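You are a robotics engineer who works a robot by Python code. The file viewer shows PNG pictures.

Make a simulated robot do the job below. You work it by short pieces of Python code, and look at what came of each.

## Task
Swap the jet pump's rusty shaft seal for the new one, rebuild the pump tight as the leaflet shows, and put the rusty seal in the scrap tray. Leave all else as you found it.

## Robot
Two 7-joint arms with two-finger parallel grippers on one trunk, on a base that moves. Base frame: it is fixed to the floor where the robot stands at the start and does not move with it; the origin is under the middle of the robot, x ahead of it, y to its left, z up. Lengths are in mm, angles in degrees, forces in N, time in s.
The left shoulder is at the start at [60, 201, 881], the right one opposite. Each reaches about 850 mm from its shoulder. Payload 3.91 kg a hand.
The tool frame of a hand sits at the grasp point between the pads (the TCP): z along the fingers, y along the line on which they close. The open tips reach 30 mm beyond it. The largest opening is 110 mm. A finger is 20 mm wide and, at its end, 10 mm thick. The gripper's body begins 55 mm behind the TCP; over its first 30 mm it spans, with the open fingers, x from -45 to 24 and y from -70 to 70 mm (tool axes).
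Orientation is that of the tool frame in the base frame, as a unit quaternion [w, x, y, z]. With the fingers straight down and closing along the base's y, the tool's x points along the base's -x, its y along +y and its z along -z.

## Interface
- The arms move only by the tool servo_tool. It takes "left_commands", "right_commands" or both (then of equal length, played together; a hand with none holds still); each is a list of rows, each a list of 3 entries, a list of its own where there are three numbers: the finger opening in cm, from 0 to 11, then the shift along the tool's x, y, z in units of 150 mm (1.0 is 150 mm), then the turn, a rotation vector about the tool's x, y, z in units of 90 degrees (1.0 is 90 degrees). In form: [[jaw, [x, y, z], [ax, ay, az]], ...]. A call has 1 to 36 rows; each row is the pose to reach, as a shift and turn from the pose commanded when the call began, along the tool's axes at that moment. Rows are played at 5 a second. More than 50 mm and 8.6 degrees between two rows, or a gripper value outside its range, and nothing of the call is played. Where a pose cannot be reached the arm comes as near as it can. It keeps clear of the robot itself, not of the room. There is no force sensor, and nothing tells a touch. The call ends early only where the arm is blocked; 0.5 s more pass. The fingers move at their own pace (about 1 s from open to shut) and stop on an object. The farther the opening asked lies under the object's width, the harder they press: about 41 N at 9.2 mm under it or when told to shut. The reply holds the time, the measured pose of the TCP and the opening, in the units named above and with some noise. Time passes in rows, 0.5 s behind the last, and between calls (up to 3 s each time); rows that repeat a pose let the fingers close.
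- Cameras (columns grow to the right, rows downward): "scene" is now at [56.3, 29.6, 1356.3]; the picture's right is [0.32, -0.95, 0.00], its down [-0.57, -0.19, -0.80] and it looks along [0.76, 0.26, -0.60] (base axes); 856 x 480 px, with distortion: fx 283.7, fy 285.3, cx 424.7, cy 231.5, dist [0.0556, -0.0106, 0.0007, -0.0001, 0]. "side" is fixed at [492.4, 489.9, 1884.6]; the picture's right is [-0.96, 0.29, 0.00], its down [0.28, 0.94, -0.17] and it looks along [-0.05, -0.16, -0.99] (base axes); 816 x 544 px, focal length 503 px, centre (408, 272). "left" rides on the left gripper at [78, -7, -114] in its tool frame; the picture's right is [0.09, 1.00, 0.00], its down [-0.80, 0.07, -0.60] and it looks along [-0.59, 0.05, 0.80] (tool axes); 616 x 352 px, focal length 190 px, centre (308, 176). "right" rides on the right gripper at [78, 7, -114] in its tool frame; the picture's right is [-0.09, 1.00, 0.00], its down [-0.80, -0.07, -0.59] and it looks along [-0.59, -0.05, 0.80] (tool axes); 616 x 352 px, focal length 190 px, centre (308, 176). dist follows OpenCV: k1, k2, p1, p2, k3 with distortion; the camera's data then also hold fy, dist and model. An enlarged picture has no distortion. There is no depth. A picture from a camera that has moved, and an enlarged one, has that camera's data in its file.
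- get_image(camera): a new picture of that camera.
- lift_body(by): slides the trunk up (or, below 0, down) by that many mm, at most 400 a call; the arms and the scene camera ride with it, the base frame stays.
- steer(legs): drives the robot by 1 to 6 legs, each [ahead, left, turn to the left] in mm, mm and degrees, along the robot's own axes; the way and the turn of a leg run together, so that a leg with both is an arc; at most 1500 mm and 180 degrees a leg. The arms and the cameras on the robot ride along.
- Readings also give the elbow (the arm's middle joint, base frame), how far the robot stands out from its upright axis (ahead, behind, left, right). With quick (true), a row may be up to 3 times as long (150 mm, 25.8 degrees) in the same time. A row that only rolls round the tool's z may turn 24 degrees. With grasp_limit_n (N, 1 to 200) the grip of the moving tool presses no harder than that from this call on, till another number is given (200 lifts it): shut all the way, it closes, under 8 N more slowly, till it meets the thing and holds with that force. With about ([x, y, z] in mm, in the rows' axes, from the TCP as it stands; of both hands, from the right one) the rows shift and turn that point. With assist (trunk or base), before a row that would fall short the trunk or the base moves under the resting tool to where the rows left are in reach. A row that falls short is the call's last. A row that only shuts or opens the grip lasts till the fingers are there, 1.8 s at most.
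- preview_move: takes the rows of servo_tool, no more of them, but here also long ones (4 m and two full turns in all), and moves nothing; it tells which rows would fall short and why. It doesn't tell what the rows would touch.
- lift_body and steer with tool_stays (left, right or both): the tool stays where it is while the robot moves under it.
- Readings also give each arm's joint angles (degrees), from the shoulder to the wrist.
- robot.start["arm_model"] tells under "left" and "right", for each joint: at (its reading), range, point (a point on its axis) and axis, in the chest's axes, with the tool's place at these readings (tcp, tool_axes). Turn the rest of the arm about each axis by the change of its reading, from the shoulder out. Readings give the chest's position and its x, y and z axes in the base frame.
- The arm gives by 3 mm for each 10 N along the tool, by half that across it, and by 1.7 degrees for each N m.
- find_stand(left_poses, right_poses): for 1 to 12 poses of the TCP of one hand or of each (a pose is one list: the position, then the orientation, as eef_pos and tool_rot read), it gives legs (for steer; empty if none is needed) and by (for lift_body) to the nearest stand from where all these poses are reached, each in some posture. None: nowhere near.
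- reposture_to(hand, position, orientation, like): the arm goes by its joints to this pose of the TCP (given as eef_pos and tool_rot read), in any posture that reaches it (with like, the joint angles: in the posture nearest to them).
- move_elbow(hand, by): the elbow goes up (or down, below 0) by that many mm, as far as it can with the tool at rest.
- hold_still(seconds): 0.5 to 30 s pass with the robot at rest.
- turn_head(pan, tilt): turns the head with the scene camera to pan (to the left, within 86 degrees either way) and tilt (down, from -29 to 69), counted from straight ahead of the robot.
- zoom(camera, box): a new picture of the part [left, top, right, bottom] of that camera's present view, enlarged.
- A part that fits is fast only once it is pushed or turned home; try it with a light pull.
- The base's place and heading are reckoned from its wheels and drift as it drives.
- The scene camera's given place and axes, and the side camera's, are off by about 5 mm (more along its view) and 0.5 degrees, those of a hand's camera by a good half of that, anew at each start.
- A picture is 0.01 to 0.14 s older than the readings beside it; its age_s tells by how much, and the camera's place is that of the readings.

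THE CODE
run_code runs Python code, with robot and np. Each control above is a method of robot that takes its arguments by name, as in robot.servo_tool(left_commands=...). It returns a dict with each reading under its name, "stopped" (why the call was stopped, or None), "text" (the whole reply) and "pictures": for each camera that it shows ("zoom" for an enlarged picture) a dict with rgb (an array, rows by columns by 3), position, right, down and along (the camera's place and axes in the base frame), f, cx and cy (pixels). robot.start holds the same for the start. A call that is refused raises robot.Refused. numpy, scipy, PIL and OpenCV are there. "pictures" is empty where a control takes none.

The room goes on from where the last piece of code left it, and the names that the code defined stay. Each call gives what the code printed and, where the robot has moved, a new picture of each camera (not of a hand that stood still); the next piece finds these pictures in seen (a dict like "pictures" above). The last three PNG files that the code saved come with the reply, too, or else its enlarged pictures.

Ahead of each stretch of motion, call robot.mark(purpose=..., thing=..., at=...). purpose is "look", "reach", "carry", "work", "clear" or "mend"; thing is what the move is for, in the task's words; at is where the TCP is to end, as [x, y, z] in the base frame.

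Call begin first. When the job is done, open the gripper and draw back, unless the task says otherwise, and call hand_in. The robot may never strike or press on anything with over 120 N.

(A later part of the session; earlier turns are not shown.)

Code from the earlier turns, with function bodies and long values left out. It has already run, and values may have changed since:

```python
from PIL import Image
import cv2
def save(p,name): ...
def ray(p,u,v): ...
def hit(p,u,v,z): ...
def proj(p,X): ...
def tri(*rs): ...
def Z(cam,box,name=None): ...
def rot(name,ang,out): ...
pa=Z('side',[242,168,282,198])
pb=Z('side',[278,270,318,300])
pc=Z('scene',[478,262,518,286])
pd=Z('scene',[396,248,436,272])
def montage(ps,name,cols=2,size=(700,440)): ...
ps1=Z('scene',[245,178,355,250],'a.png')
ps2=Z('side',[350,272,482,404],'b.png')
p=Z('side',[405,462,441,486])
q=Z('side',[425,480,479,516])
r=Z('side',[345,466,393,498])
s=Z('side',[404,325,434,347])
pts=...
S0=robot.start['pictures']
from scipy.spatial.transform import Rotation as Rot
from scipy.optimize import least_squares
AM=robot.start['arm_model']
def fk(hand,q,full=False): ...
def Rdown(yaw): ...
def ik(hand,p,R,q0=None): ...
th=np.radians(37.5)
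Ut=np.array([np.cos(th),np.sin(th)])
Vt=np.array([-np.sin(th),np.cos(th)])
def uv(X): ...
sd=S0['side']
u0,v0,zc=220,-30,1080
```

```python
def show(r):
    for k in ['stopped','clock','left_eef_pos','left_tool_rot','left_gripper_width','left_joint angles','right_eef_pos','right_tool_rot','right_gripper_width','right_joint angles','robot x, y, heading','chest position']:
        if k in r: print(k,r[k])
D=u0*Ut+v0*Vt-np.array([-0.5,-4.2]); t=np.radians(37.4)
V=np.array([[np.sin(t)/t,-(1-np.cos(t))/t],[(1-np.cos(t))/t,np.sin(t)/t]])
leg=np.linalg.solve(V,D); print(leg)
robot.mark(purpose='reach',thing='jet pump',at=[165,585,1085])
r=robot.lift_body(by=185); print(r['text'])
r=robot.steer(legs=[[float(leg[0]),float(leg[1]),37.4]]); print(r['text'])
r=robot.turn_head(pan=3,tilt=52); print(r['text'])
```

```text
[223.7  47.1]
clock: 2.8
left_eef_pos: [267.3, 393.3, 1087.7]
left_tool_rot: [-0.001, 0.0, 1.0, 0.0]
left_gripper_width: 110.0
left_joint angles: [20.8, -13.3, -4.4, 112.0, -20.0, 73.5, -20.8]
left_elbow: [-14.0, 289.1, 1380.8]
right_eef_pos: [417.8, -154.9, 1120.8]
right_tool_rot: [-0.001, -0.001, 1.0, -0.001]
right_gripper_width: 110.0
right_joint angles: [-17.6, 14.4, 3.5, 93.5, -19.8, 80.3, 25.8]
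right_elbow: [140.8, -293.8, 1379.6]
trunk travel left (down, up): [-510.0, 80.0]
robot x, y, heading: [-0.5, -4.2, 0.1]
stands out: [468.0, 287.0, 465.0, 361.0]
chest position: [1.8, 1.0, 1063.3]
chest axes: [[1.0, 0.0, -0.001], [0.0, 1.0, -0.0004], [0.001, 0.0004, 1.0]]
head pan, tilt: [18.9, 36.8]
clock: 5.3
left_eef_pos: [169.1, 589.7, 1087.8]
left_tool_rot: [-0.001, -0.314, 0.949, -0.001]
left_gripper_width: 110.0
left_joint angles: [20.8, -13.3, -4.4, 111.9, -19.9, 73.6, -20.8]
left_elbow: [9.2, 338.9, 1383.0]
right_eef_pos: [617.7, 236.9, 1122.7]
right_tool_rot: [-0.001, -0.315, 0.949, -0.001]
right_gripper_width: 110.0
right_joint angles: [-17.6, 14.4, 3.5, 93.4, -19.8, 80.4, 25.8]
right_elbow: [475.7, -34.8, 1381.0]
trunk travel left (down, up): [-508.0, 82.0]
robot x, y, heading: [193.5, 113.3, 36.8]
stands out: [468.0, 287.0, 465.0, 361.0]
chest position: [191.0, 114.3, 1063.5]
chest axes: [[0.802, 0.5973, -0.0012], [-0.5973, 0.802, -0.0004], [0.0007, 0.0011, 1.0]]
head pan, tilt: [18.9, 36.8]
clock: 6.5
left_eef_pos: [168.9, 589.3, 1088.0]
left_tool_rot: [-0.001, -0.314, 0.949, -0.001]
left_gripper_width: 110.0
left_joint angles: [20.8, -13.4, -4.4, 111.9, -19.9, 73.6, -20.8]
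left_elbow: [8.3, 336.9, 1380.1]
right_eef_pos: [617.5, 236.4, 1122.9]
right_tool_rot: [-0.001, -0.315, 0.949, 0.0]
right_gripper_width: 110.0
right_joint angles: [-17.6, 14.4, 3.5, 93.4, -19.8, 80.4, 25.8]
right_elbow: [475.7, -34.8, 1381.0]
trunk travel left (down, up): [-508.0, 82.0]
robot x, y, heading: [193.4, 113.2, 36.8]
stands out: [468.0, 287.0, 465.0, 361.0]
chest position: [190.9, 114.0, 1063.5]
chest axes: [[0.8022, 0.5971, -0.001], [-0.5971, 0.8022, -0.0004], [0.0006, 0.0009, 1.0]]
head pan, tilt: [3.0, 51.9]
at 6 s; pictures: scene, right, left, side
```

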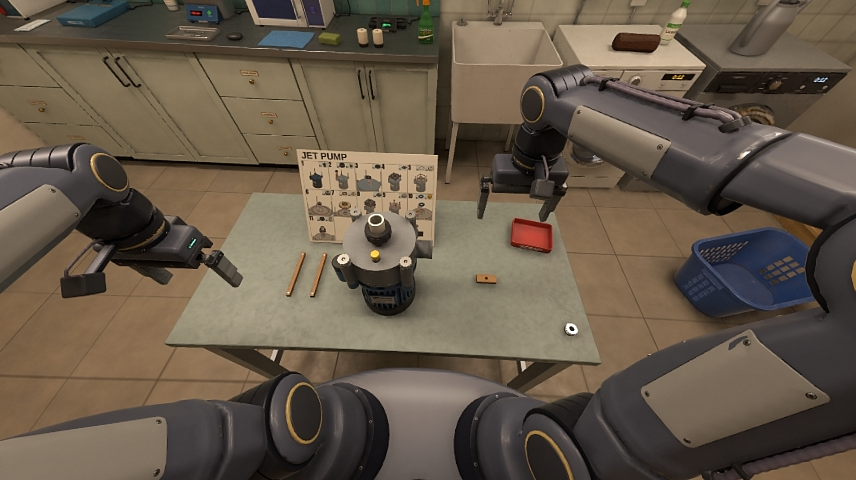

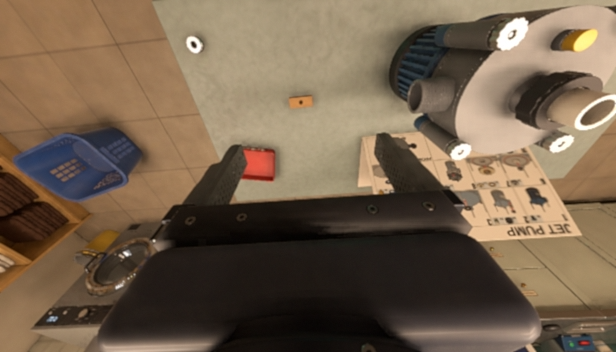

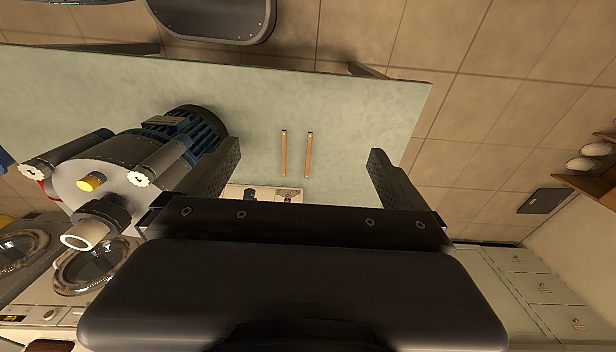

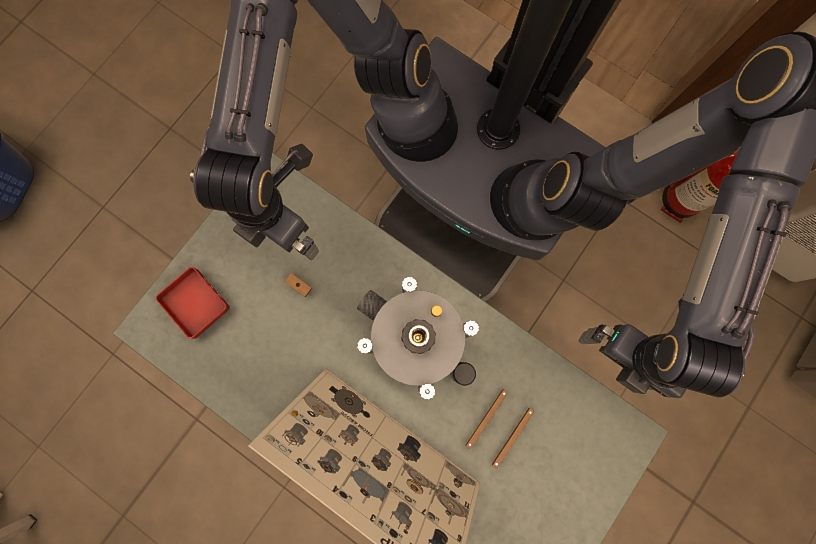

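```python
R1=r
s1=Z('scene',[320,205,440,272],'a.png')
l1=Z('left',[10,140,210,255],'b.png')
r1=Z('right',[400,5,616,165],'c.png')
for p in (s1,l1,r1): print({k:v for k,v in p.items() if k!='rgb'})
```

```text
{'position': array([ 226.2,  146. , 1517.1]), 'right': array([ 0.6, -0.8,  0. ]), 'down': array([-0.6, -0.5, -0.6]), 'along': array([ 0.5,  0.4, -0.8]), 'f': 2037.1, 'cx': 746.3, 'cy': 189.5, 'age_s': 0.047}
{'position': array([ 110.8,  536. , 1203.1]), 'right': array([-0.7,  0.7, -0. ]), 'down': array([0.6, 0.5, 0.6]), 'along': array([ 0.4,  0.4, -0.8]), 'f': 581.3, 'cx': 914.1, 'cy': 110.2, 'age_s': 0.022}
{'position': array([ 550.7,  197.2, 1236.2]), 'right': array([-0.5,  0.9, -0. ]), 'down': array([0.7, 0.4, 0.6]), 'along': array([ 0.5,  0.3, -0.8]), 'f': 417.8, 'cx': -61.6, 'cy': 376.2, 'age_s': 0.018}
at 6 s; pictures: a.png, b.png, c.png
```

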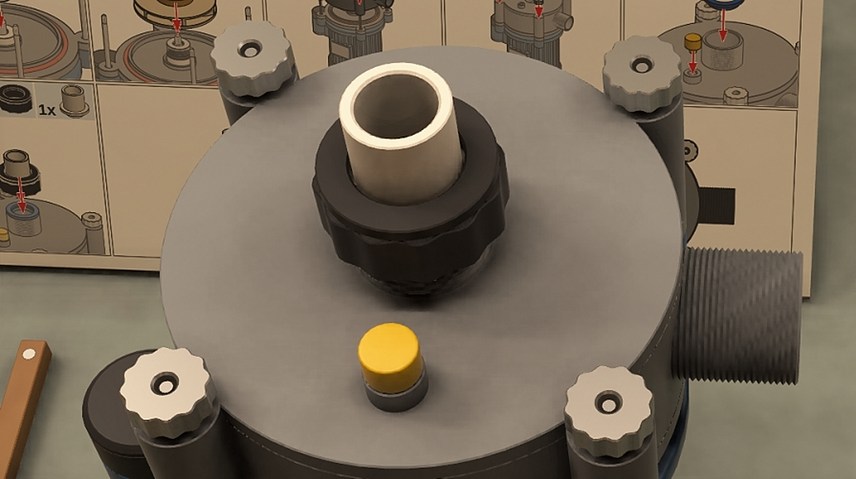

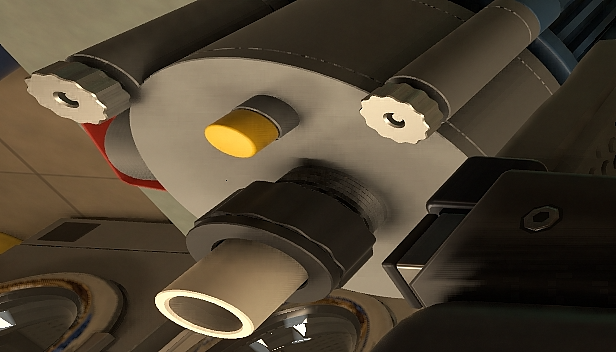

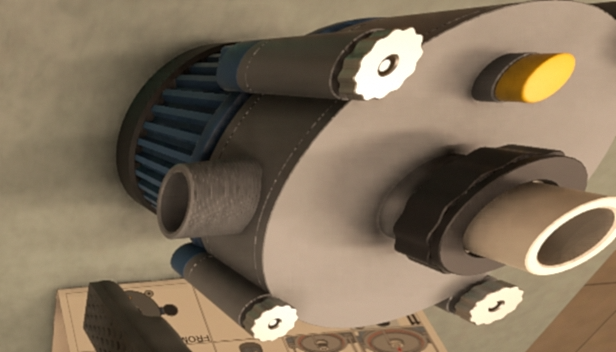

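```python
Z('scene',[295,148,440,250],'a.png')
s2=Z('scene',[270,240,420,325],'b.png')
s3=Z('scene',[460,210,610,345],'c.png')
```

```text
at 6 s; pictures: a.png, b.png, c.png
```

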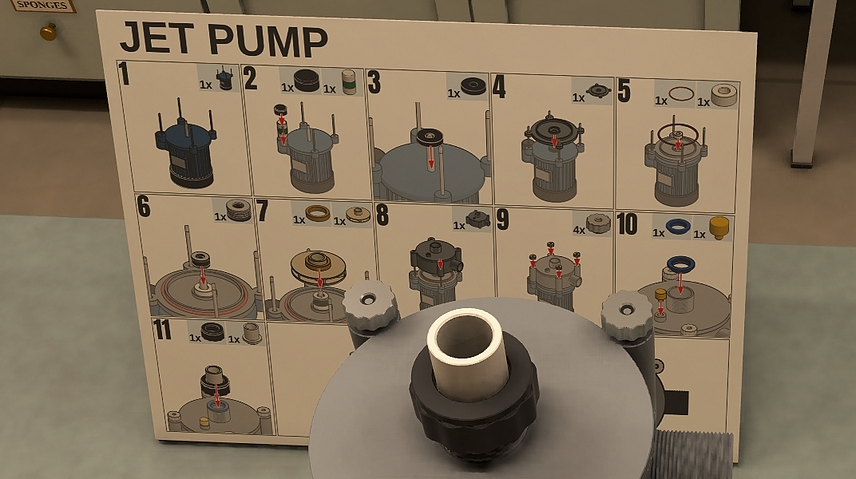

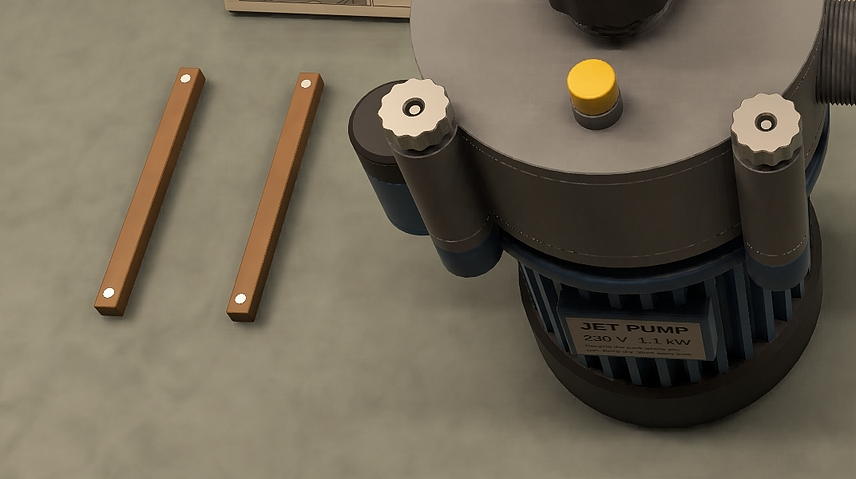

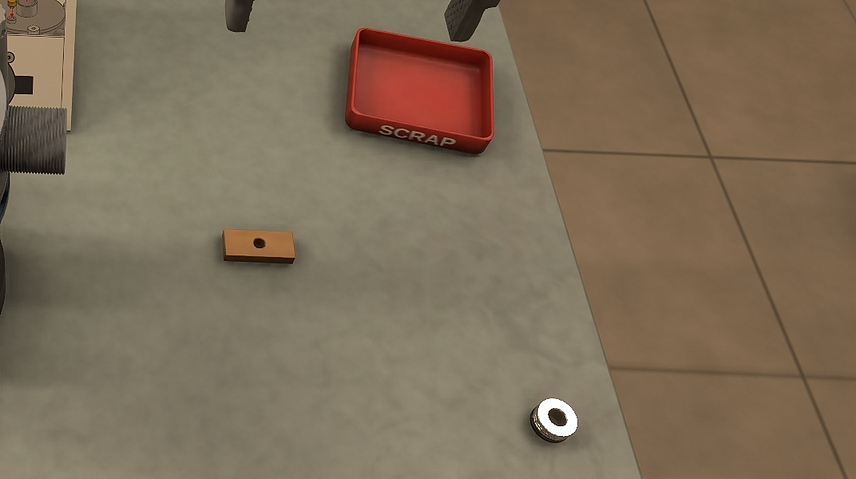

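```python
a=Z('scene',[312,186,360,213]); b=Z('scene',[326,206,362,226]); c=Z('scene',[335,245,371,275]); d=Z('scene',[555,318,587,338])
montage([a,b,c,d],'a.png')
lf1=Z('left',[180,120,280,200]); lf2=Z('left',[350,135,450,215]); rf1=Z('right',[175,130,275,210]); rf2=Z('right',[355,120,455,200])
montage([lf1,lf2,rf1,rf2],'b.png')
```

```text
a.png tile 856 479
b.png tile 616 352
at 6 s; pictures: a.png, b.png
```

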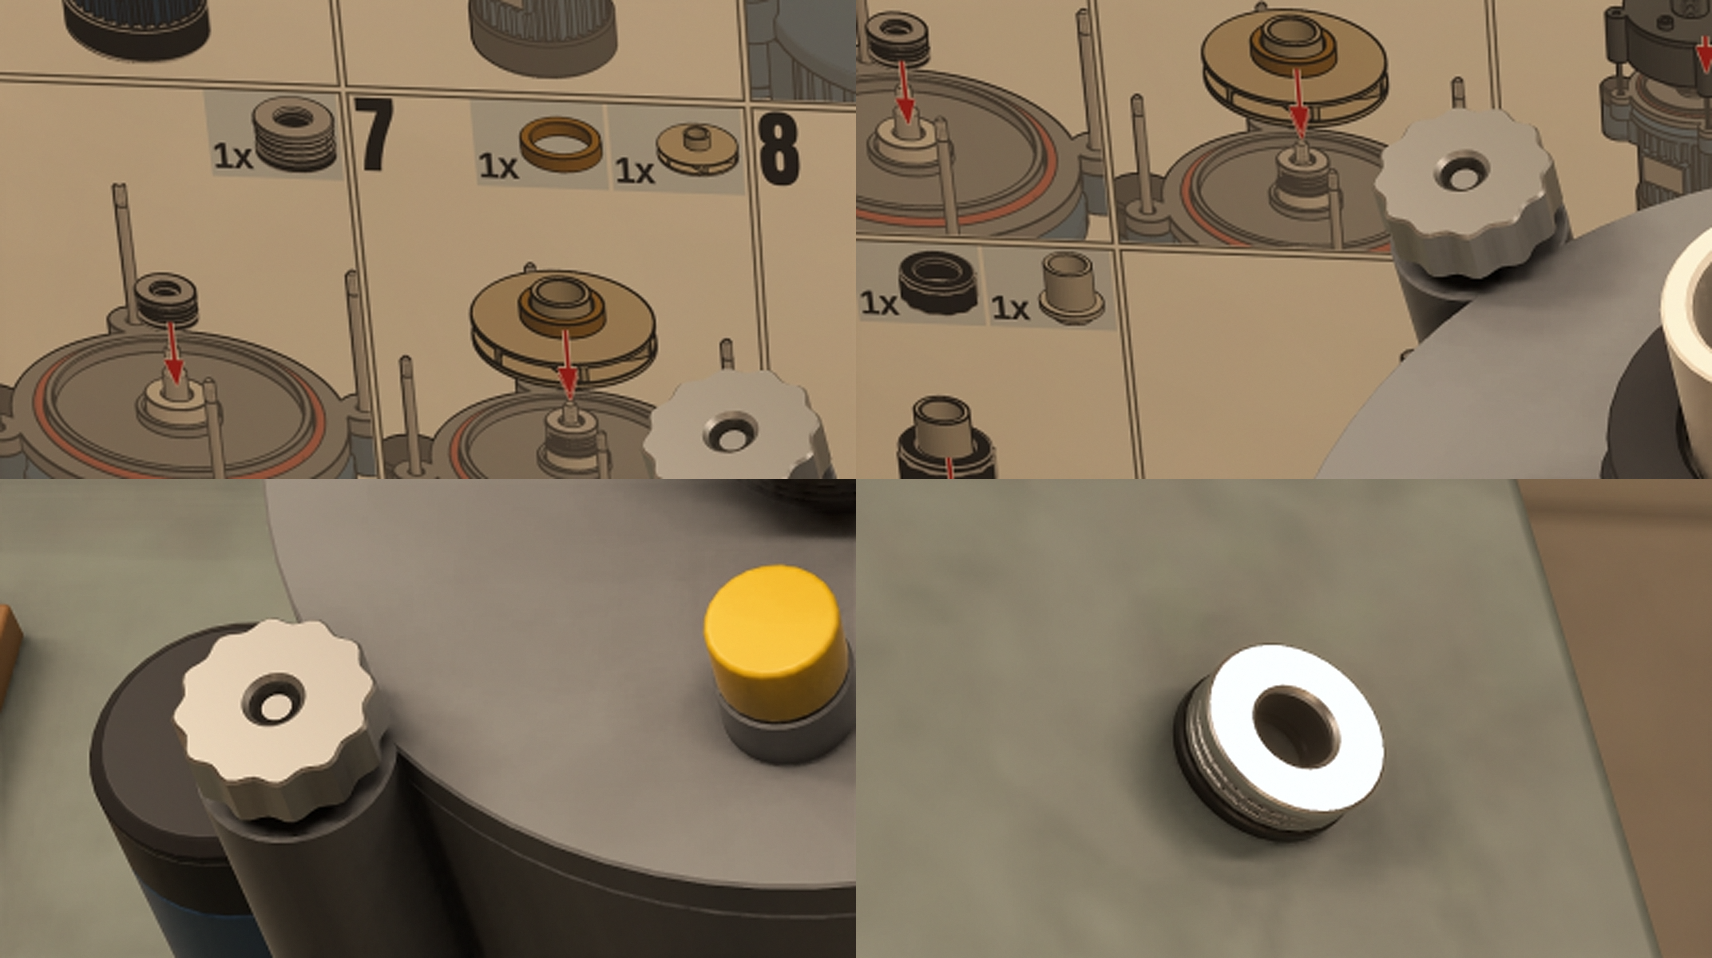

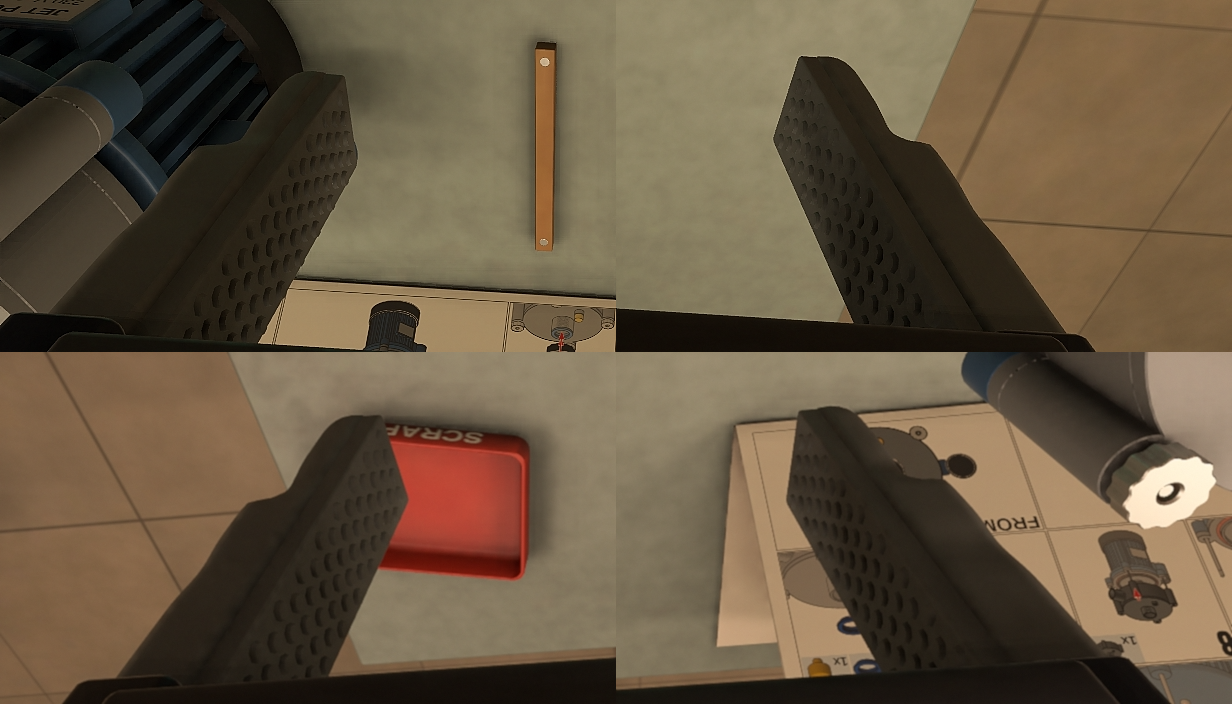

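```python
l2=Z('left',[255,120,345,185]); r2=Z('right',[170,25,330,115]); 
montage([l2,r2],'a.png')
sdp=Z('side',[350,272,482,404]); sd2=Z('side',[450,375,560,480]); 
sd3=Z('side',[235,170,325,305],'b.png')
```

```text
a.png tile 616 352
at 6 s; pictures: a.png, b.png
```

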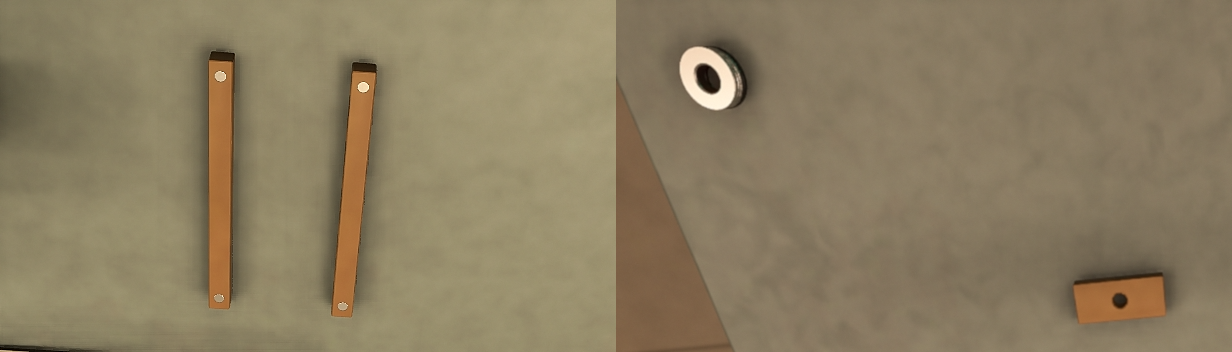

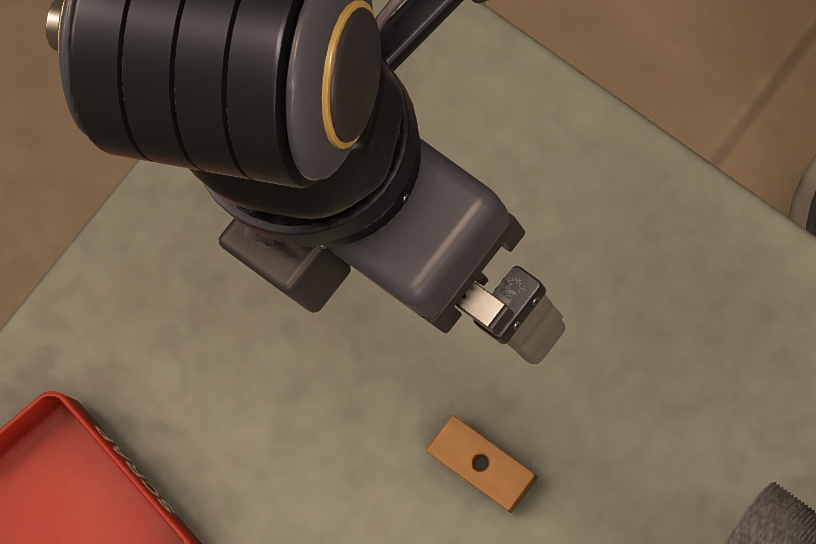

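```python
np.set_printoptions(precision=2,suppress=True,linewidth=160)
def q2R(q): return Rot.from_quat([q[1],q[2],q[3],q[0]]).as_matrix()
def camR(p):
    M=np.c_[p['right'],p['down'],p['along']]; U,_,Vh=np.linalg.svd(M); return U@Vh
OBS=[]  # cam, pic, uv, name, sigma(px)
def ob(cam,p,d,s=1.0):
    meta={k:v for k,v in p.items() if k!='rgb'}
    for n,w in d.items(): OBS.append((cam,meta,np.array(w,float),n,s))
ob('side',sdp,{'A':(381,50),'B':(197.5,304),'C':(455,492.5),'D':(635.5,231.5),'U':(420.5,263),'P':(494,159.5)})
ob('side',sd2,{'n1':(403.5,96.5),'n2':(227,361.5),'n3':(540,194.5),'n4':(364,462.5)})
ob('side',pa,{'S':(405,277)},3); ob('side',pb,{'K':(407,267)},3)
ob('scene',s1,{'A':(609,402),'B':(641,65),'C':(249.5,49),'D':(164.5,383.5),'U':(396,105),'P':(389,349)})
ob('scene',s2,{'n1':(240.5,298.5),'n2':(305.5,83.5),'n3':(108.5,293),'n4':(185.5,78.5)})
ob('scene',s3,{'K':(259.5,243),'S':(556.5,416.5)})
ob('left',l1,{'A':(66,99),'D':(394,120),'U':(204,313),'P':(230,141)})
ob('left',l2,{'n1':(220.5,76),'n2':(219,298),'n3':(363,87),'n4':(342.5,306)})
ob('right',r1,{'A':(388,64),'B':(274,323),'C':(497,303),'P':(549,78)})
ob('right',r2,{'S':(707.5-616,77.5),'K':(1120-616,300.5)})
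MOUNT={}
for h in ('left','right'):
    p=seen[h]; Rt=q2R(R1[h+'_tool_rot']); MOUNT[h]=(Rt.T@(p['position']-np.array(R1[h+'_eef_pos'])),Rt.T@camR(p)); print(MOUNT[h])
FOBS=[('left',lf1,(344,76),(1,-1)),('left',lf1,(358,158),(-1,-1)),('left',lf2,(183,57),(1,1)),('left',lf2,(158,138),(-1,1)),
      ('right',rf1,(381,65),(1,-1)),('right',rf1,(408,147),(-1,-1)),('right',rf2,(182,59),(1,1)),('right',rf2,(171,147),(-1,1))]
CAMS=['side','scene','left','right']
PRI={'side':(15,1.0),'scene':(5,0.5),'left':(3,0.3),'right':(3,0.3)}
DEL={c:np.zeros(6) for c in CAMS}; PT={}
def cpose(cam,p,DELx=None):
    dl=(DELx or DEL)[cam]; R=camR(p)
    return np.array(p['position'])+R@dl[:3], R@Rot.from_rotvec(np.radians(dl[3:])).as_matrix()
def cproj(cam,p,X,DELx=None):
    o,R=cpose(cam,p,DELx); x=(np.array(X,float)-o)@R
    return np.stack([p['cx']+p['f']*x[...,0]/x[...,2],p['cy']+p.get('fy',p['f'])*x[...,1]/x[...,2]],-1)
def cray(cam,p,u,v):
    o,R=cpose(cam,p); d=R@np.array([(u-p['cx'])/p['f'],(v-p['cy'])/p.get('fy',p['f']),1]); return o,d/np.linalg.norm(d)
def chit(cam,p,u,v,z):
    o,d=cray(cam,p,u,v); return o+d*(z-o[2])/d[2]
EXTRA=[]
def bundle(verbose=True):
    global DEL,PT,FP
    names=sorted({o[3] for o in OBS})
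    X0=[]
    for n in names:
        X0.append(PT[n] if n in PT else tri(*[cray(o[0],o[1],*o[2]) for o in OBS if o[3]==n])[0])
    x0=np.r_[np.concatenate([DEL[c] for c in CAMS]),9,55,30,np.ravel(X0)]
    def un(x): return {c:x[6*i:6*i+6] for i,c in enumerate(CAMS)},x[24:27],{n:x[27+3*i:30+3*i] for i,n in enumerate(names)}
    def f(x):
        D,fp,P=un(x); res=[]
        for cam,p,w,n,s in OBS:
            dist=np.linalg.norm(P[n]-p['position'])
            sg=np.hypot(s,p['f']*(0.0 if cam=='side' else np.hypot(0.25/dist,0.0007)))
            res+=list((cproj(cam,p,P[n],D)-w)/sg)
        for h,p,w,sg in FOBS:
            t,Rm=MOUNT[h]; pp=dict(p); pp.update(position=t,right=Rm[:,0],down=Rm[:,1],along=Rm[:,2])
            res+=list((cproj(h,pp,[sg[0]*fp[0],sg[1]*fp[1],fp[2]],D)-np.array(w))/3.0)
        for c in CAMS: res+=list(D[c][:3]/PRI[c][0])+list(D[c][3:]/PRI[c][1])
        res+=[(fp[0]-9)/1.5,(fp[1]-55)/0.5,(fp[2]-29.5)/0.7]
        zs=[P[n][2] for n in 'ABCD']; res+=list((np.array(zs)-np.mean(zs))/0.15)
        zs=[P[n][2] for n in ('n1','n2','n3','n4')]; res+=list((np.array(zs)-np.mean(zs))/0.15)
        res+=list((np.mean([P[n][:2] for n in 'ABCD'],0)-P['U'][:2])/0.4)
        for e in EXTRA: res+=list(e(P))
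        return np.array(res)
    s=least_squares(f,x0); DEL,FP,PT=un(s.x)
    C=np.sqrt(np.diag(np.linalg.inv(s.jac.T@s.jac))); _,_,SP=un(C)
    if verbose:
        print('chi2',2*s.cost,len(s.fun)-len(x0),'finger',FP)
        for c in CAMS: print(c,DEL[c])
        for n in names: print(n,PT[n],'+-',SP[n],'uv',uv(PT[n]))
        for i,o in enumerate(OBS):
            if np.abs(s.fun[2*i:2*i+2]).max()>2: print('  big',o[0],o[3],s.fun[2*i:2*i+2])
        print('finger res',s.fun[2*len(OBS):2*len(OBS)+2*len(FOBS)])
bundle()
for a,b in ['AB','BC','CD','DA','AC','BD']: print(a,b,np.linalg.norm(PT[a]-PT[b]))
```

```text
(array([  78.72,   -8.27, -114.89]), array([[ 0.09, -0.8 , -0.59],
       [ 1.  ,  0.07,  0.05],
       [ 0.  , -0.6 ,  0.8 ]]))
(array([  77.2 ,    8.6 , -113.15]), array([[-0.09, -0.8 , -0.59],
       [ 1.  , -0.07, -0.05],
       [ 0.  , -0.6 ,  0.8 ]]))
chi2 20.568884843367837 66 finger [ 9.1  55.08 29.38]
side [ 2.58 -7.87  8.07 -0.4   0.23  0.77]
scene [ 4.95  1.91 -3.94 -0.68  0.65 -0.08]
left [ 3.99 -1.5   1.1   0.18 -0.09 -0.02]
right [-2.62 -0.4   0.76 -0.18  0.17  0.25]
A [ 446.64  366.   1004.07] +- [0.89 0.77 1.44] uv [ 577.15   18.48 1004.07]
B [ 551.71  444.92 1004.05] +- [0.99 0.87 1.44] uv [ 708.55   17.12 1004.05]
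C [ 472.5   550.04 1004.06] +- [1.04 0.94 1.44] uv [ 709.7   148.74 1004.06]
D [ 367.72  471.34 1004.06] +- [0.91 0.74 1.43] uv [ 578.66  150.08 1004.06]
K [678.97 253.75 730.99] +- [1.72 1.13 3.22] uv [ 693.13 -212.02  730.99]
P [ 415.77  425.19 1011.91] +- [0.94 0.75 1.44] uv [ 588.69   84.22 1011.91]
S [695.05  -5.18 734.94] +- [2.18 2.1  4.7 ] uv [ 548.27 -427.24  734.94]
U [ 459.6   458.01 1057.95] +- [0.96 0.78 1.47] uv [ 643.44   83.58 1057.95]
n1 [306.6  627.31 729.22] +- [1.27 1.3  3.1 ] uv [625.13 311.03 729.22]
n2 [413.92 708.06 729.23] +- [1.51 1.5  3.1 ] uv [759.42 309.76 729.23]
n3 [264.44 683.35 729.22] +- [1.29 1.46 3.11] uv [625.8  381.16 729.22]
n4 [371.93 763.98 729.22] +- [1.51 1.68 3.1 ] uv [760.15 379.69 729.22]
finger res [ 0.45 -0.07 -0.22  1.    0.09 -0.15 -0.04 -0.64 -0.14  0.09 -0.14 -0.25  0.04  0.05 -0.17 -0.24]
A B 131.40846829307947
B C 131.61817749628247
C D 131.04129462887835
D A 131.61426545688562
A C 185.84190443781904
B D 185.87177680059634
at 6 s; pictures: none, as the robot has not moved
```

```python
np.set_printoptions(precision=4,suppress=True,linewidth=160)
g=robot.get_image(camera='left'); print(g.keys()); print(g['text'])
for h in ('left','right'):
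    for i in range(4):
        p=robot.get_image(camera=h)['pictures'][h]; print(h,p['position'],p['along'],p['right'])
    print('seen',seen[h]['position'],seen[h]['along'])
print(l1['position'],l1['along'],l2['position'],lf1['position'])
print(R1['pictures'].keys())
pv=robot.preview_move(left_commands=[[11,[0,0,0],[0,0,0]]]); print(pv)
```

```text
dict_keys(['stopped', 'text', 'taken', 'pictures'])
taken
left [ 110.8  536.  1203.1] [ 0.4442  0.3927 -0.8053] [-0.6641  0.7476 -0.0017]
left [ 110.8  536.  1203.1] [ 0.4442  0.3927 -0.8053] [-0.6641  0.7476 -0.0017]
left [ 110.8  536.  1203.1] [ 0.4442  0.3927 -0.8053] [-0.6641  0.7476 -0.0017]
left [ 110.8  536.  1203.1] [ 0.4442  0.3927 -0.8053] [-0.6641  0.7476 -0.0017]
seen [ 110.8  536.  1203.1] [ 0.4442  0.3927 -0.8053]
right [ 550.7  197.2 1236.2] [ 0.5063  0.3108 -0.8043] [-0.5247  0.8513 -0.0014]
right [ 550.7  197.2 1236.2] [ 0.5063  0.3108 -0.8043] [-0.5247  0.8513 -0.0014]
right [ 550.7  197.2 1236.2] [ 0.5063  0.3108 -0.8043] [-0.5247  0.8513 -0.0014]
right [ 550.7  197.2 1236.2] [ 0.5063  0.3108 -0.8043] [-0.5247  0.8513 -0.0014]
seen [ 550.7  197.2 1236.2] [ 0.5063  0.3108 -0.8043]
[ 110.8  536.  1203.1] [ 0.4442  0.3927 -0.8053] [ 110.8  536.  1203.1] [ 110.8  536.  1203.1]
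dict_keys([])
{'stopped': None, 'text': 'every row is in reach', 'every row is in reach': '', 'pictures': {}}
at 6 s; pictures: scene, side
```

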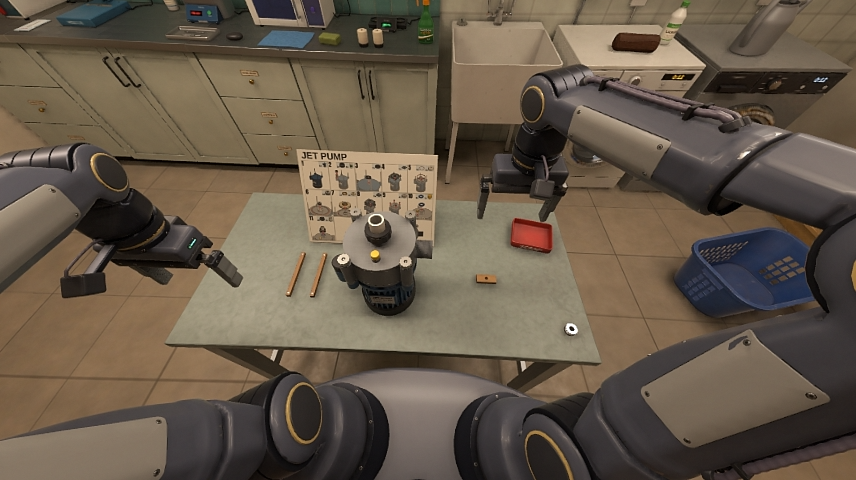

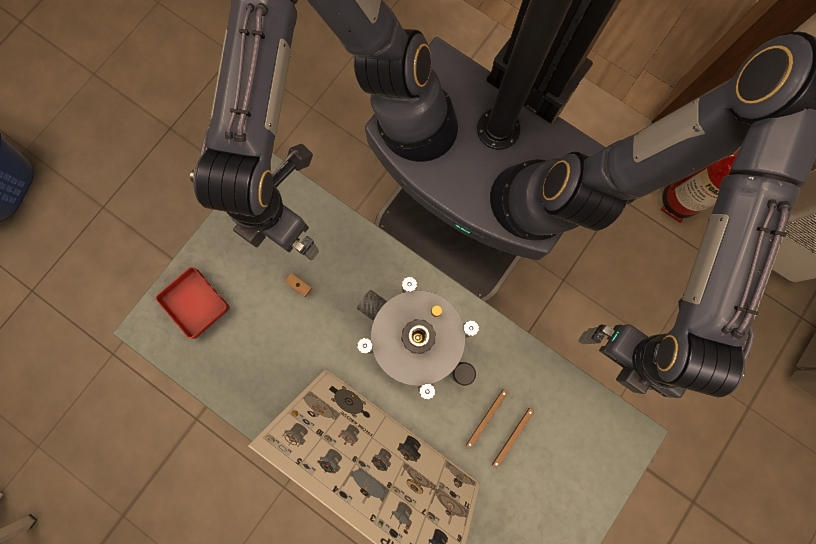

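```python
np.set_printoptions(precision=2,suppress=True,linewidth=160)
for h in ('left','right'):
    p=robot.start['pictures'][h]; Rt=q2R(robot.start[h+'_tool_rot']); print(Rt.T@(p['position']-np.array(robot.start[h+'_eef_pos'])))
def circ(c,r,z=None,n=72):
    a=np.linspace(0,2*np.pi,n); return np.c_[c[0]+r*np.cos(a),c[1]+r*np.sin(a),np.full(n,c[2] if z is None else z)]
def overlay(cam,p,curves,sc=1.5,cols=None):
    im=cv2.resize(p['rgb'],None,fx=sc,fy=sc,interpolation=cv2.INTER_CUBIC).copy()
    C=cols or [(255,0,0),(0,255,0),(0,255,255),(255,0,255),(255,255,0),(80,80,255)]
    for i,c in enumerate(curves):
        w=(cproj(cam,p,np.atleast_2d(c))+0.5)*sc-0.5
        if len(w)==1: cv2.drawMarker(im,tuple(np.round(w[0]).astype(int)),C[i%len(C)],cv2.MARKER_CROSS,12,1)
        else: cv2.polylines(im,[np.round(w*16).astype(np.int32)],False,C[i%len(C)],1,cv2.LINE_AA,4)
    return im
def zat(cam,X,half,name=None,ref=None):
    p=ref or seen[cam]
    if cam=='scene':
        o,R=cpose(cam,p); x=(np.array(X)-o)@R; x=x[:2]/x[2]; r2=x@x; k=p['dist']; x=x*(1+k[0]*r2+k[1]*r2*r2); w=np.array([p['cx']+p['f']*x[0],p['cy']+p['fy']*x[1]])
    else: w=cproj(cam,p,X)
    H,W=p['rgb'].shape[:2]; hx=half*W/H
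    x0=min(max(0,w[0]-hx),W-2*hx); y0=min(max(0,w[1]-half),H-2*half)
    return Z(cam,[x0,y0,x0+2*hx,y0+2*half],name)
AX=np.mean([PT[n] for n in 'ABCD'],0); zt=AX[2]
p=zat('left',PT['D'],22); a=overlay('left',p,[circ(PT['D'],14),circ(PT['D'],14,zt-10),circ(PT['D'],14,zt-12)])
p=zat('right',PT['A'],30); b=overlay('right',p,[circ(PT['A'],14),circ(PT['A'],14,zt-10),circ(PT['A'],14,zt-12)])
montage([a,b],'a.png')
c=overlay('left',l1,[circ(AX,80,zt-10),circ(AX,16,PT['U'][2]),circ(AX,29,zt+32),circ(AX,31,zt+12),circ(AX,80,zt-70)],2)
d=overlay('right',r1,[circ(AX,80,zt-10),circ(AX,16,PT['U'][2]),circ(AX,29,zt+32),circ(AX,31,zt+12),circ(AX,80,zt-70)],2)
montage([c,d],'b.png',1)
```

```text
[  77.63   -7.3  -116.54]
[  78.28    7.66 -112.4 ]
a.png tile 924 528
b.png tile 1232 704
at 6 s; pictures: a.png, b.png
```

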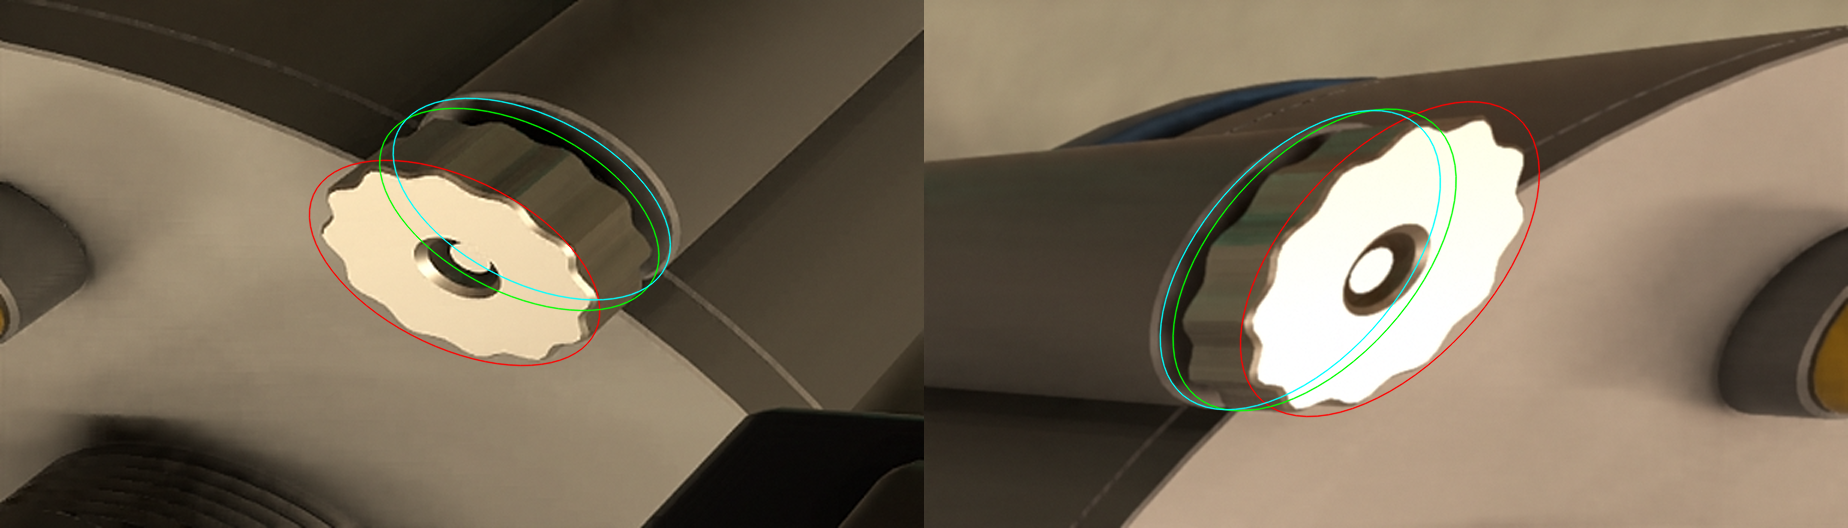

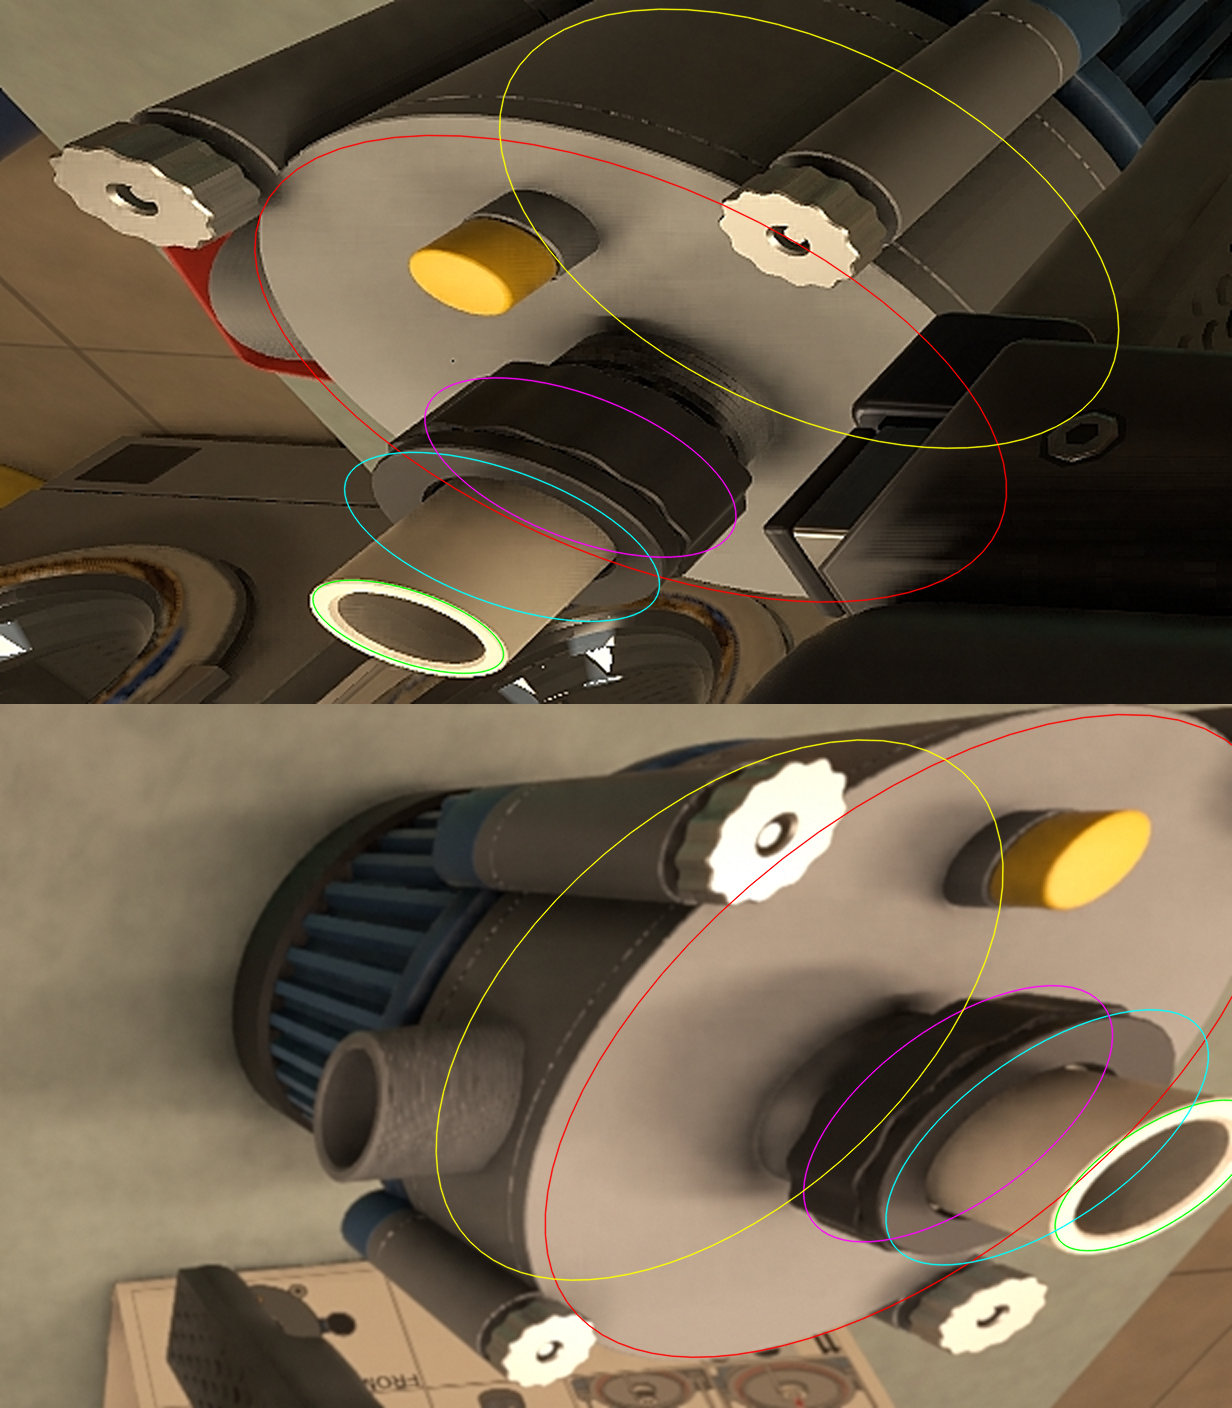

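```python
def yaw_of(R): return np.degrees(np.arctan2(-R[0,1],R[1,1]))
HD=36.75
CMD={h:{'p':np.array(R1[h+'_eef_pos'],float),'yaw':yaw_of(q2R(R1[h+'_tool_rot']))-HD,'jaw':110.} for h in ('left','right')}
print(CMD)
def xy(u,v,z): return np.r_[u*Ut+v*Vt,z]
def mkrows(h,samples):
    c=CMD[h]; R0=Rdown(HD+c['yaw'])
    return [[float(np.clip(j,0,110))/10,[float(x) for x in R0.T@(np.array(p)-c['p'])/150],[0.,0.,float(-(y-c['yaw'])/90)]] for p,y,j in samples]
def path(h,wps,v=42.,w=22.,jaw=None,rnd=35.,start=None,jawspan=(0,1),ease=2.0):
    # wps: list of (pos,yaw); rounded corners, eased speed; returns samples (pos,yaw,jaw)
    c=start or CMD[h]
    K=[np.r_[c['p'],c['yaw']]]+[np.r_[p,y] for p,y in wps]
    pts=[K[0]]
    for i in range(1,len(K)-1):
        a,b,d=K[i-1],K[i],K[i+1]; la=np.linalg.norm((b-a)[:3]); lb=np.linalg.norm((d-b)[:3])
        if min(la,lb)<1e-6: pts.append(b); continue
        r=min(rnd,la*.5,lb*.5); p0=b+(a-b)*r/la; p2=b+(d-b)*r/lb
        pts+=[(1-t)**2*p0+2*t*(1-t)*b+t*t*p2 for t in np.linspace(0,1,12)]
    pts.append(K[-1]); pts=np.array(pts); dd=np.diff(pts,axis=0)
    s=np.r_[0,np.cumsum(np.maximum(np.maximum(np.linalg.norm(dd[:,:3],axis=1)/v,np.abs(dd[:,3])/w),1e-9))]
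    L=s[-1]; n=max(1,int(np.ceil(L)))
    while True:
        k=np.arange(n); sp=np.minimum(1,np.minimum((k+1)/(ease+.5),(n-k)/(ease+.5)))
        if sp.sum()>=L-1e-6: break
        n+=1
    ss=np.cumsum(sp)/sp.sum()*L
    out=[]
    for i,x in enumerate(ss):
        q=np.array([np.interp(x,s,pts[:,k]) for k in range(4)])
        fr=np.clip(((i+1)/n-jawspan[0])/max(1e-6,jawspan[1]-jawspan[0]),0,1)
        out.append((q[:3],q[3],c['jaw'] if jaw is None else c['jaw']+(jaw-c['jaw'])*fr))
    return out
def end(s): return {'p':np.array(s[-1][0]),'yaw':s[-1][1],'jaw':s[-1][2]}
def stay(h,n=1,jaw=None,start=None):
    c=start or CMD[h]; return [(c['p'].copy(),c['yaw'],c['jaw'] if jaw is None else jaw)]*n
LOG=[]
def meas(r,h):
    R=q2R(r[h+'_tool_rot']); y=yaw_of(R)-HD; y+=360*np.round((CMD[h]['yaw']-y)/360)
    return np.array(r[h+'_eef_pos'],float),y,np.degrees(R[:2,2])
def play(left=None,right=None,quiet=False,**kw):
    global LAST
    S={h:list(s) for h,s in (('left',left),('right',right)) if s}
    n=max(len(s) for s in S.values())
    for h in S: S[h]+=[S[h][-1]]*(n-len(S[h]))
    for i in range(0,n,36):
        r=robot.servo_tool(**{h+'_commands':mkrows(h,S[h][i:i+36]) for h in S},**kw); LAST=r
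        for h in S: CMD[h]=end(S[h][i:i+36])
        if r['stopped']: print('STOPPED',r['stopped'],r['text']); break
    for h in S:
        p,y,t=meas(r,h); LOG.append((h,dict(CMD[h]),p,y,t,r[h+'_gripper_width'],r['clock'],r['chest position']))
        if not quiet: print(f"t={r['clock']} {h} cmd {CMD[h]['p']} yaw {CMD[h]['yaw']:.1f} | err {p-CMD[h]['p']} dyaw {y-CMD[h]['yaw']:.2f} tilt {t} jaw {r[h+'_gripper_width']} j7 {r[h+'_joint angles'][6]} chestz {r['chest position'][2]}")
    return r
def prev(h,s): return robot.preview_move(**{h+'_commands':mkrows(h,s)})['text']
ZG=zt+21.5
Dp=np.r_[PT['D'][:2],ZG]
s=path('left',[(Dp+[0,0,38],-185)],jaw=44); print(len(s)); print(prev('left',s))
s2_=s+path('left',[(Dp,-185)],start=end(s))+path('left',[(Dp,135)],start={'p':Dp,'yaw':-185,'jaw':44}); print(len(s2_),prev('left',s2_))
```

```text
{'left': {'p': array([ 168.9,  589.3, 1088. ]), 'yaw': np.float64(-0.13377164545743625), 'jaw': 110.0}, 'right': {'p': array([ 617.5,  236.4, 1122.9]), 'yaw': np.float64(-0.025097403137372964), 'jaw': 110.0}}
11
every row is in reach
31 every row is in reach
at 6 s; pictures: scene, side
```

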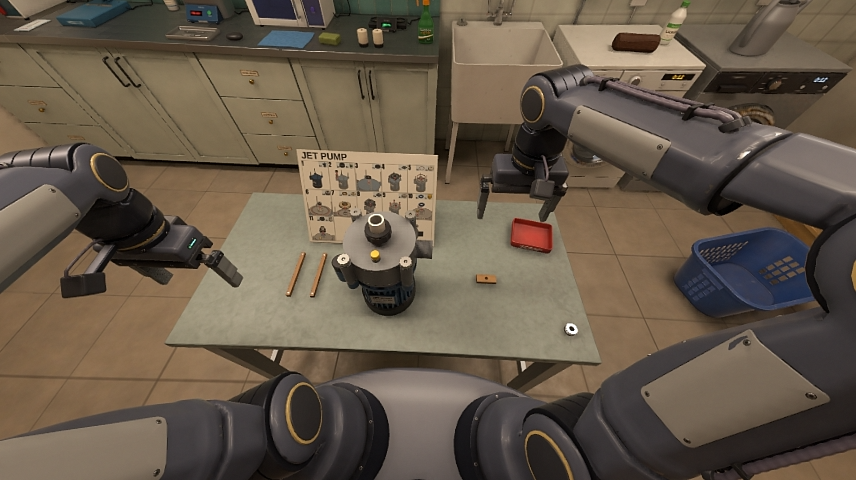

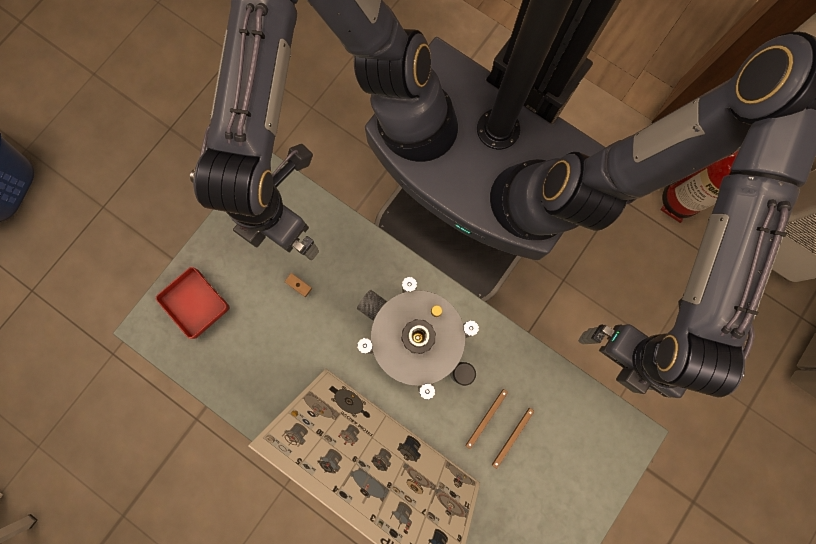

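```python
from scipy.ndimage import map_coordinates
def lobes(cam,p,c,r=12.4,N=12):
    g=p['rgb'].astype(float).mean(2); X=circ(c,r,n=361)[:-1]; w=cproj(cam,p,X)
    val=map_coordinates(g,[w[:,1],w[:,0]],order=1); a=np.radians(np.arange(360)); F=(val*np.exp(1j*N*a)).mean()
    return np.degrees(np.angle(F))/N%(360/N),abs(F)
PH={}
for n in 'ABCD':
    ph,m=lobes('side',sdp,PT[n]); PH[n]=ph; print(n,ph,m,lobes('scene',s1,PT[n]))
def gyaw(n,near):  # hand yaw (rel.) whose closing line runs through two valleys
    y=PH[n]+15-90-HD; return y+30*np.round((near-y)/30)
yD=gyaw('D',-180); print(yD)
robot.mark(purpose='reach',thing='near left thumb nut',at=list(Dp))
r=play(left=path('left',[(Dp+[0,0,32],yD)],jaw=44))
p=r['pictures'].get('left'); print(r['pictures'].keys())
```

```text
A 22.019795240260063 41.965765762126296 (np.float64(21.801614413950475), np.float64(24.54557724400378))
B 21.873185139766292 39.561876589425886 (np.float64(22.126270567498093), np.float64(7.6476646947292615))
C 21.80317189460085 29.843027180040973 (np.float64(21.722909183065283), np.float64(7.935680053957082))
D 21.755596035133166 38.7062194174928 (np.float64(21.859529082577033), np.float64(37.02400056091515))
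-179.99440396486682
Traceback (most recent call last):
  File "code16", line 14, in <module>
    r=play(left=path('left',[(Dp+[0,0,32],yD)],jaw=44))
  File "code15", line 47, in play
    r=robot.servo_tool(**{h+'_commands':mkrows(h,S[h][i:i+36]) for h in S},**kw); LAST=r
Refused: row 2 steps farther than a row can; nothing moved
at 6 s; pictures: scene, side
```

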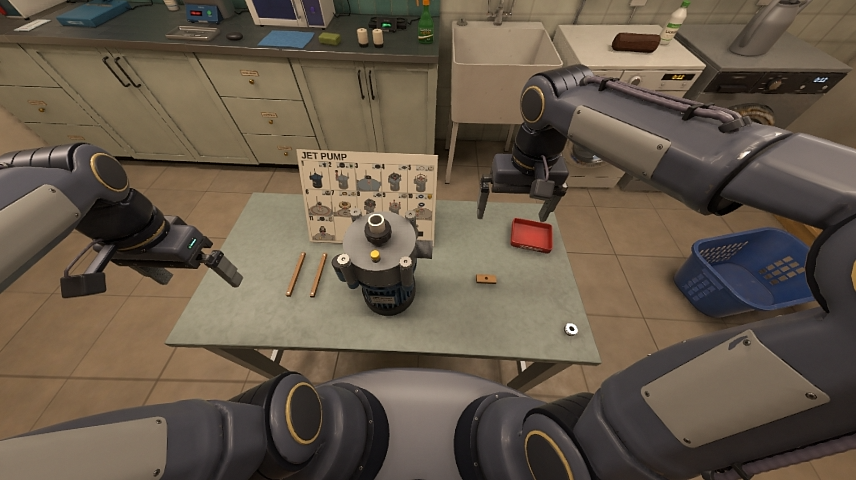

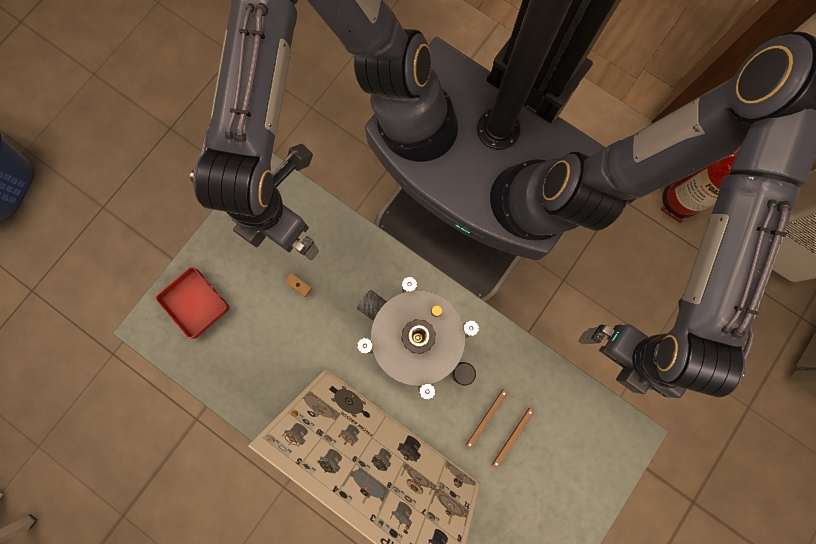

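```python
path.__defaults__=(42.,8.4,None,35.,None,(0,1),2.0)
r=play(left=path('left',[(Dp+[0,0,32],yD)],jaw=44))
print(r['pictures'].keys())
pl=robot.get_image(camera='left')['pictures']['left']
p=zat('left',PT['D'],40,ref=pl); a=overlay('left',p,[circ(PT['D'],13),PT['D']]); Image.fromarray(a).save('a.png'); lD1=p
```

```text
t=12.1 left cmd [ 367.72  471.34 1057.56] yaw -180.0 | err [-1.72  0.66  1.14] dyaw 0.22 tilt [-0.11 -0.4 ] jaw 43.9 j7 -153.2 chestz 1063.5
dict_keys([])
at 12 s; pictures: scene, left, side, a.png
```

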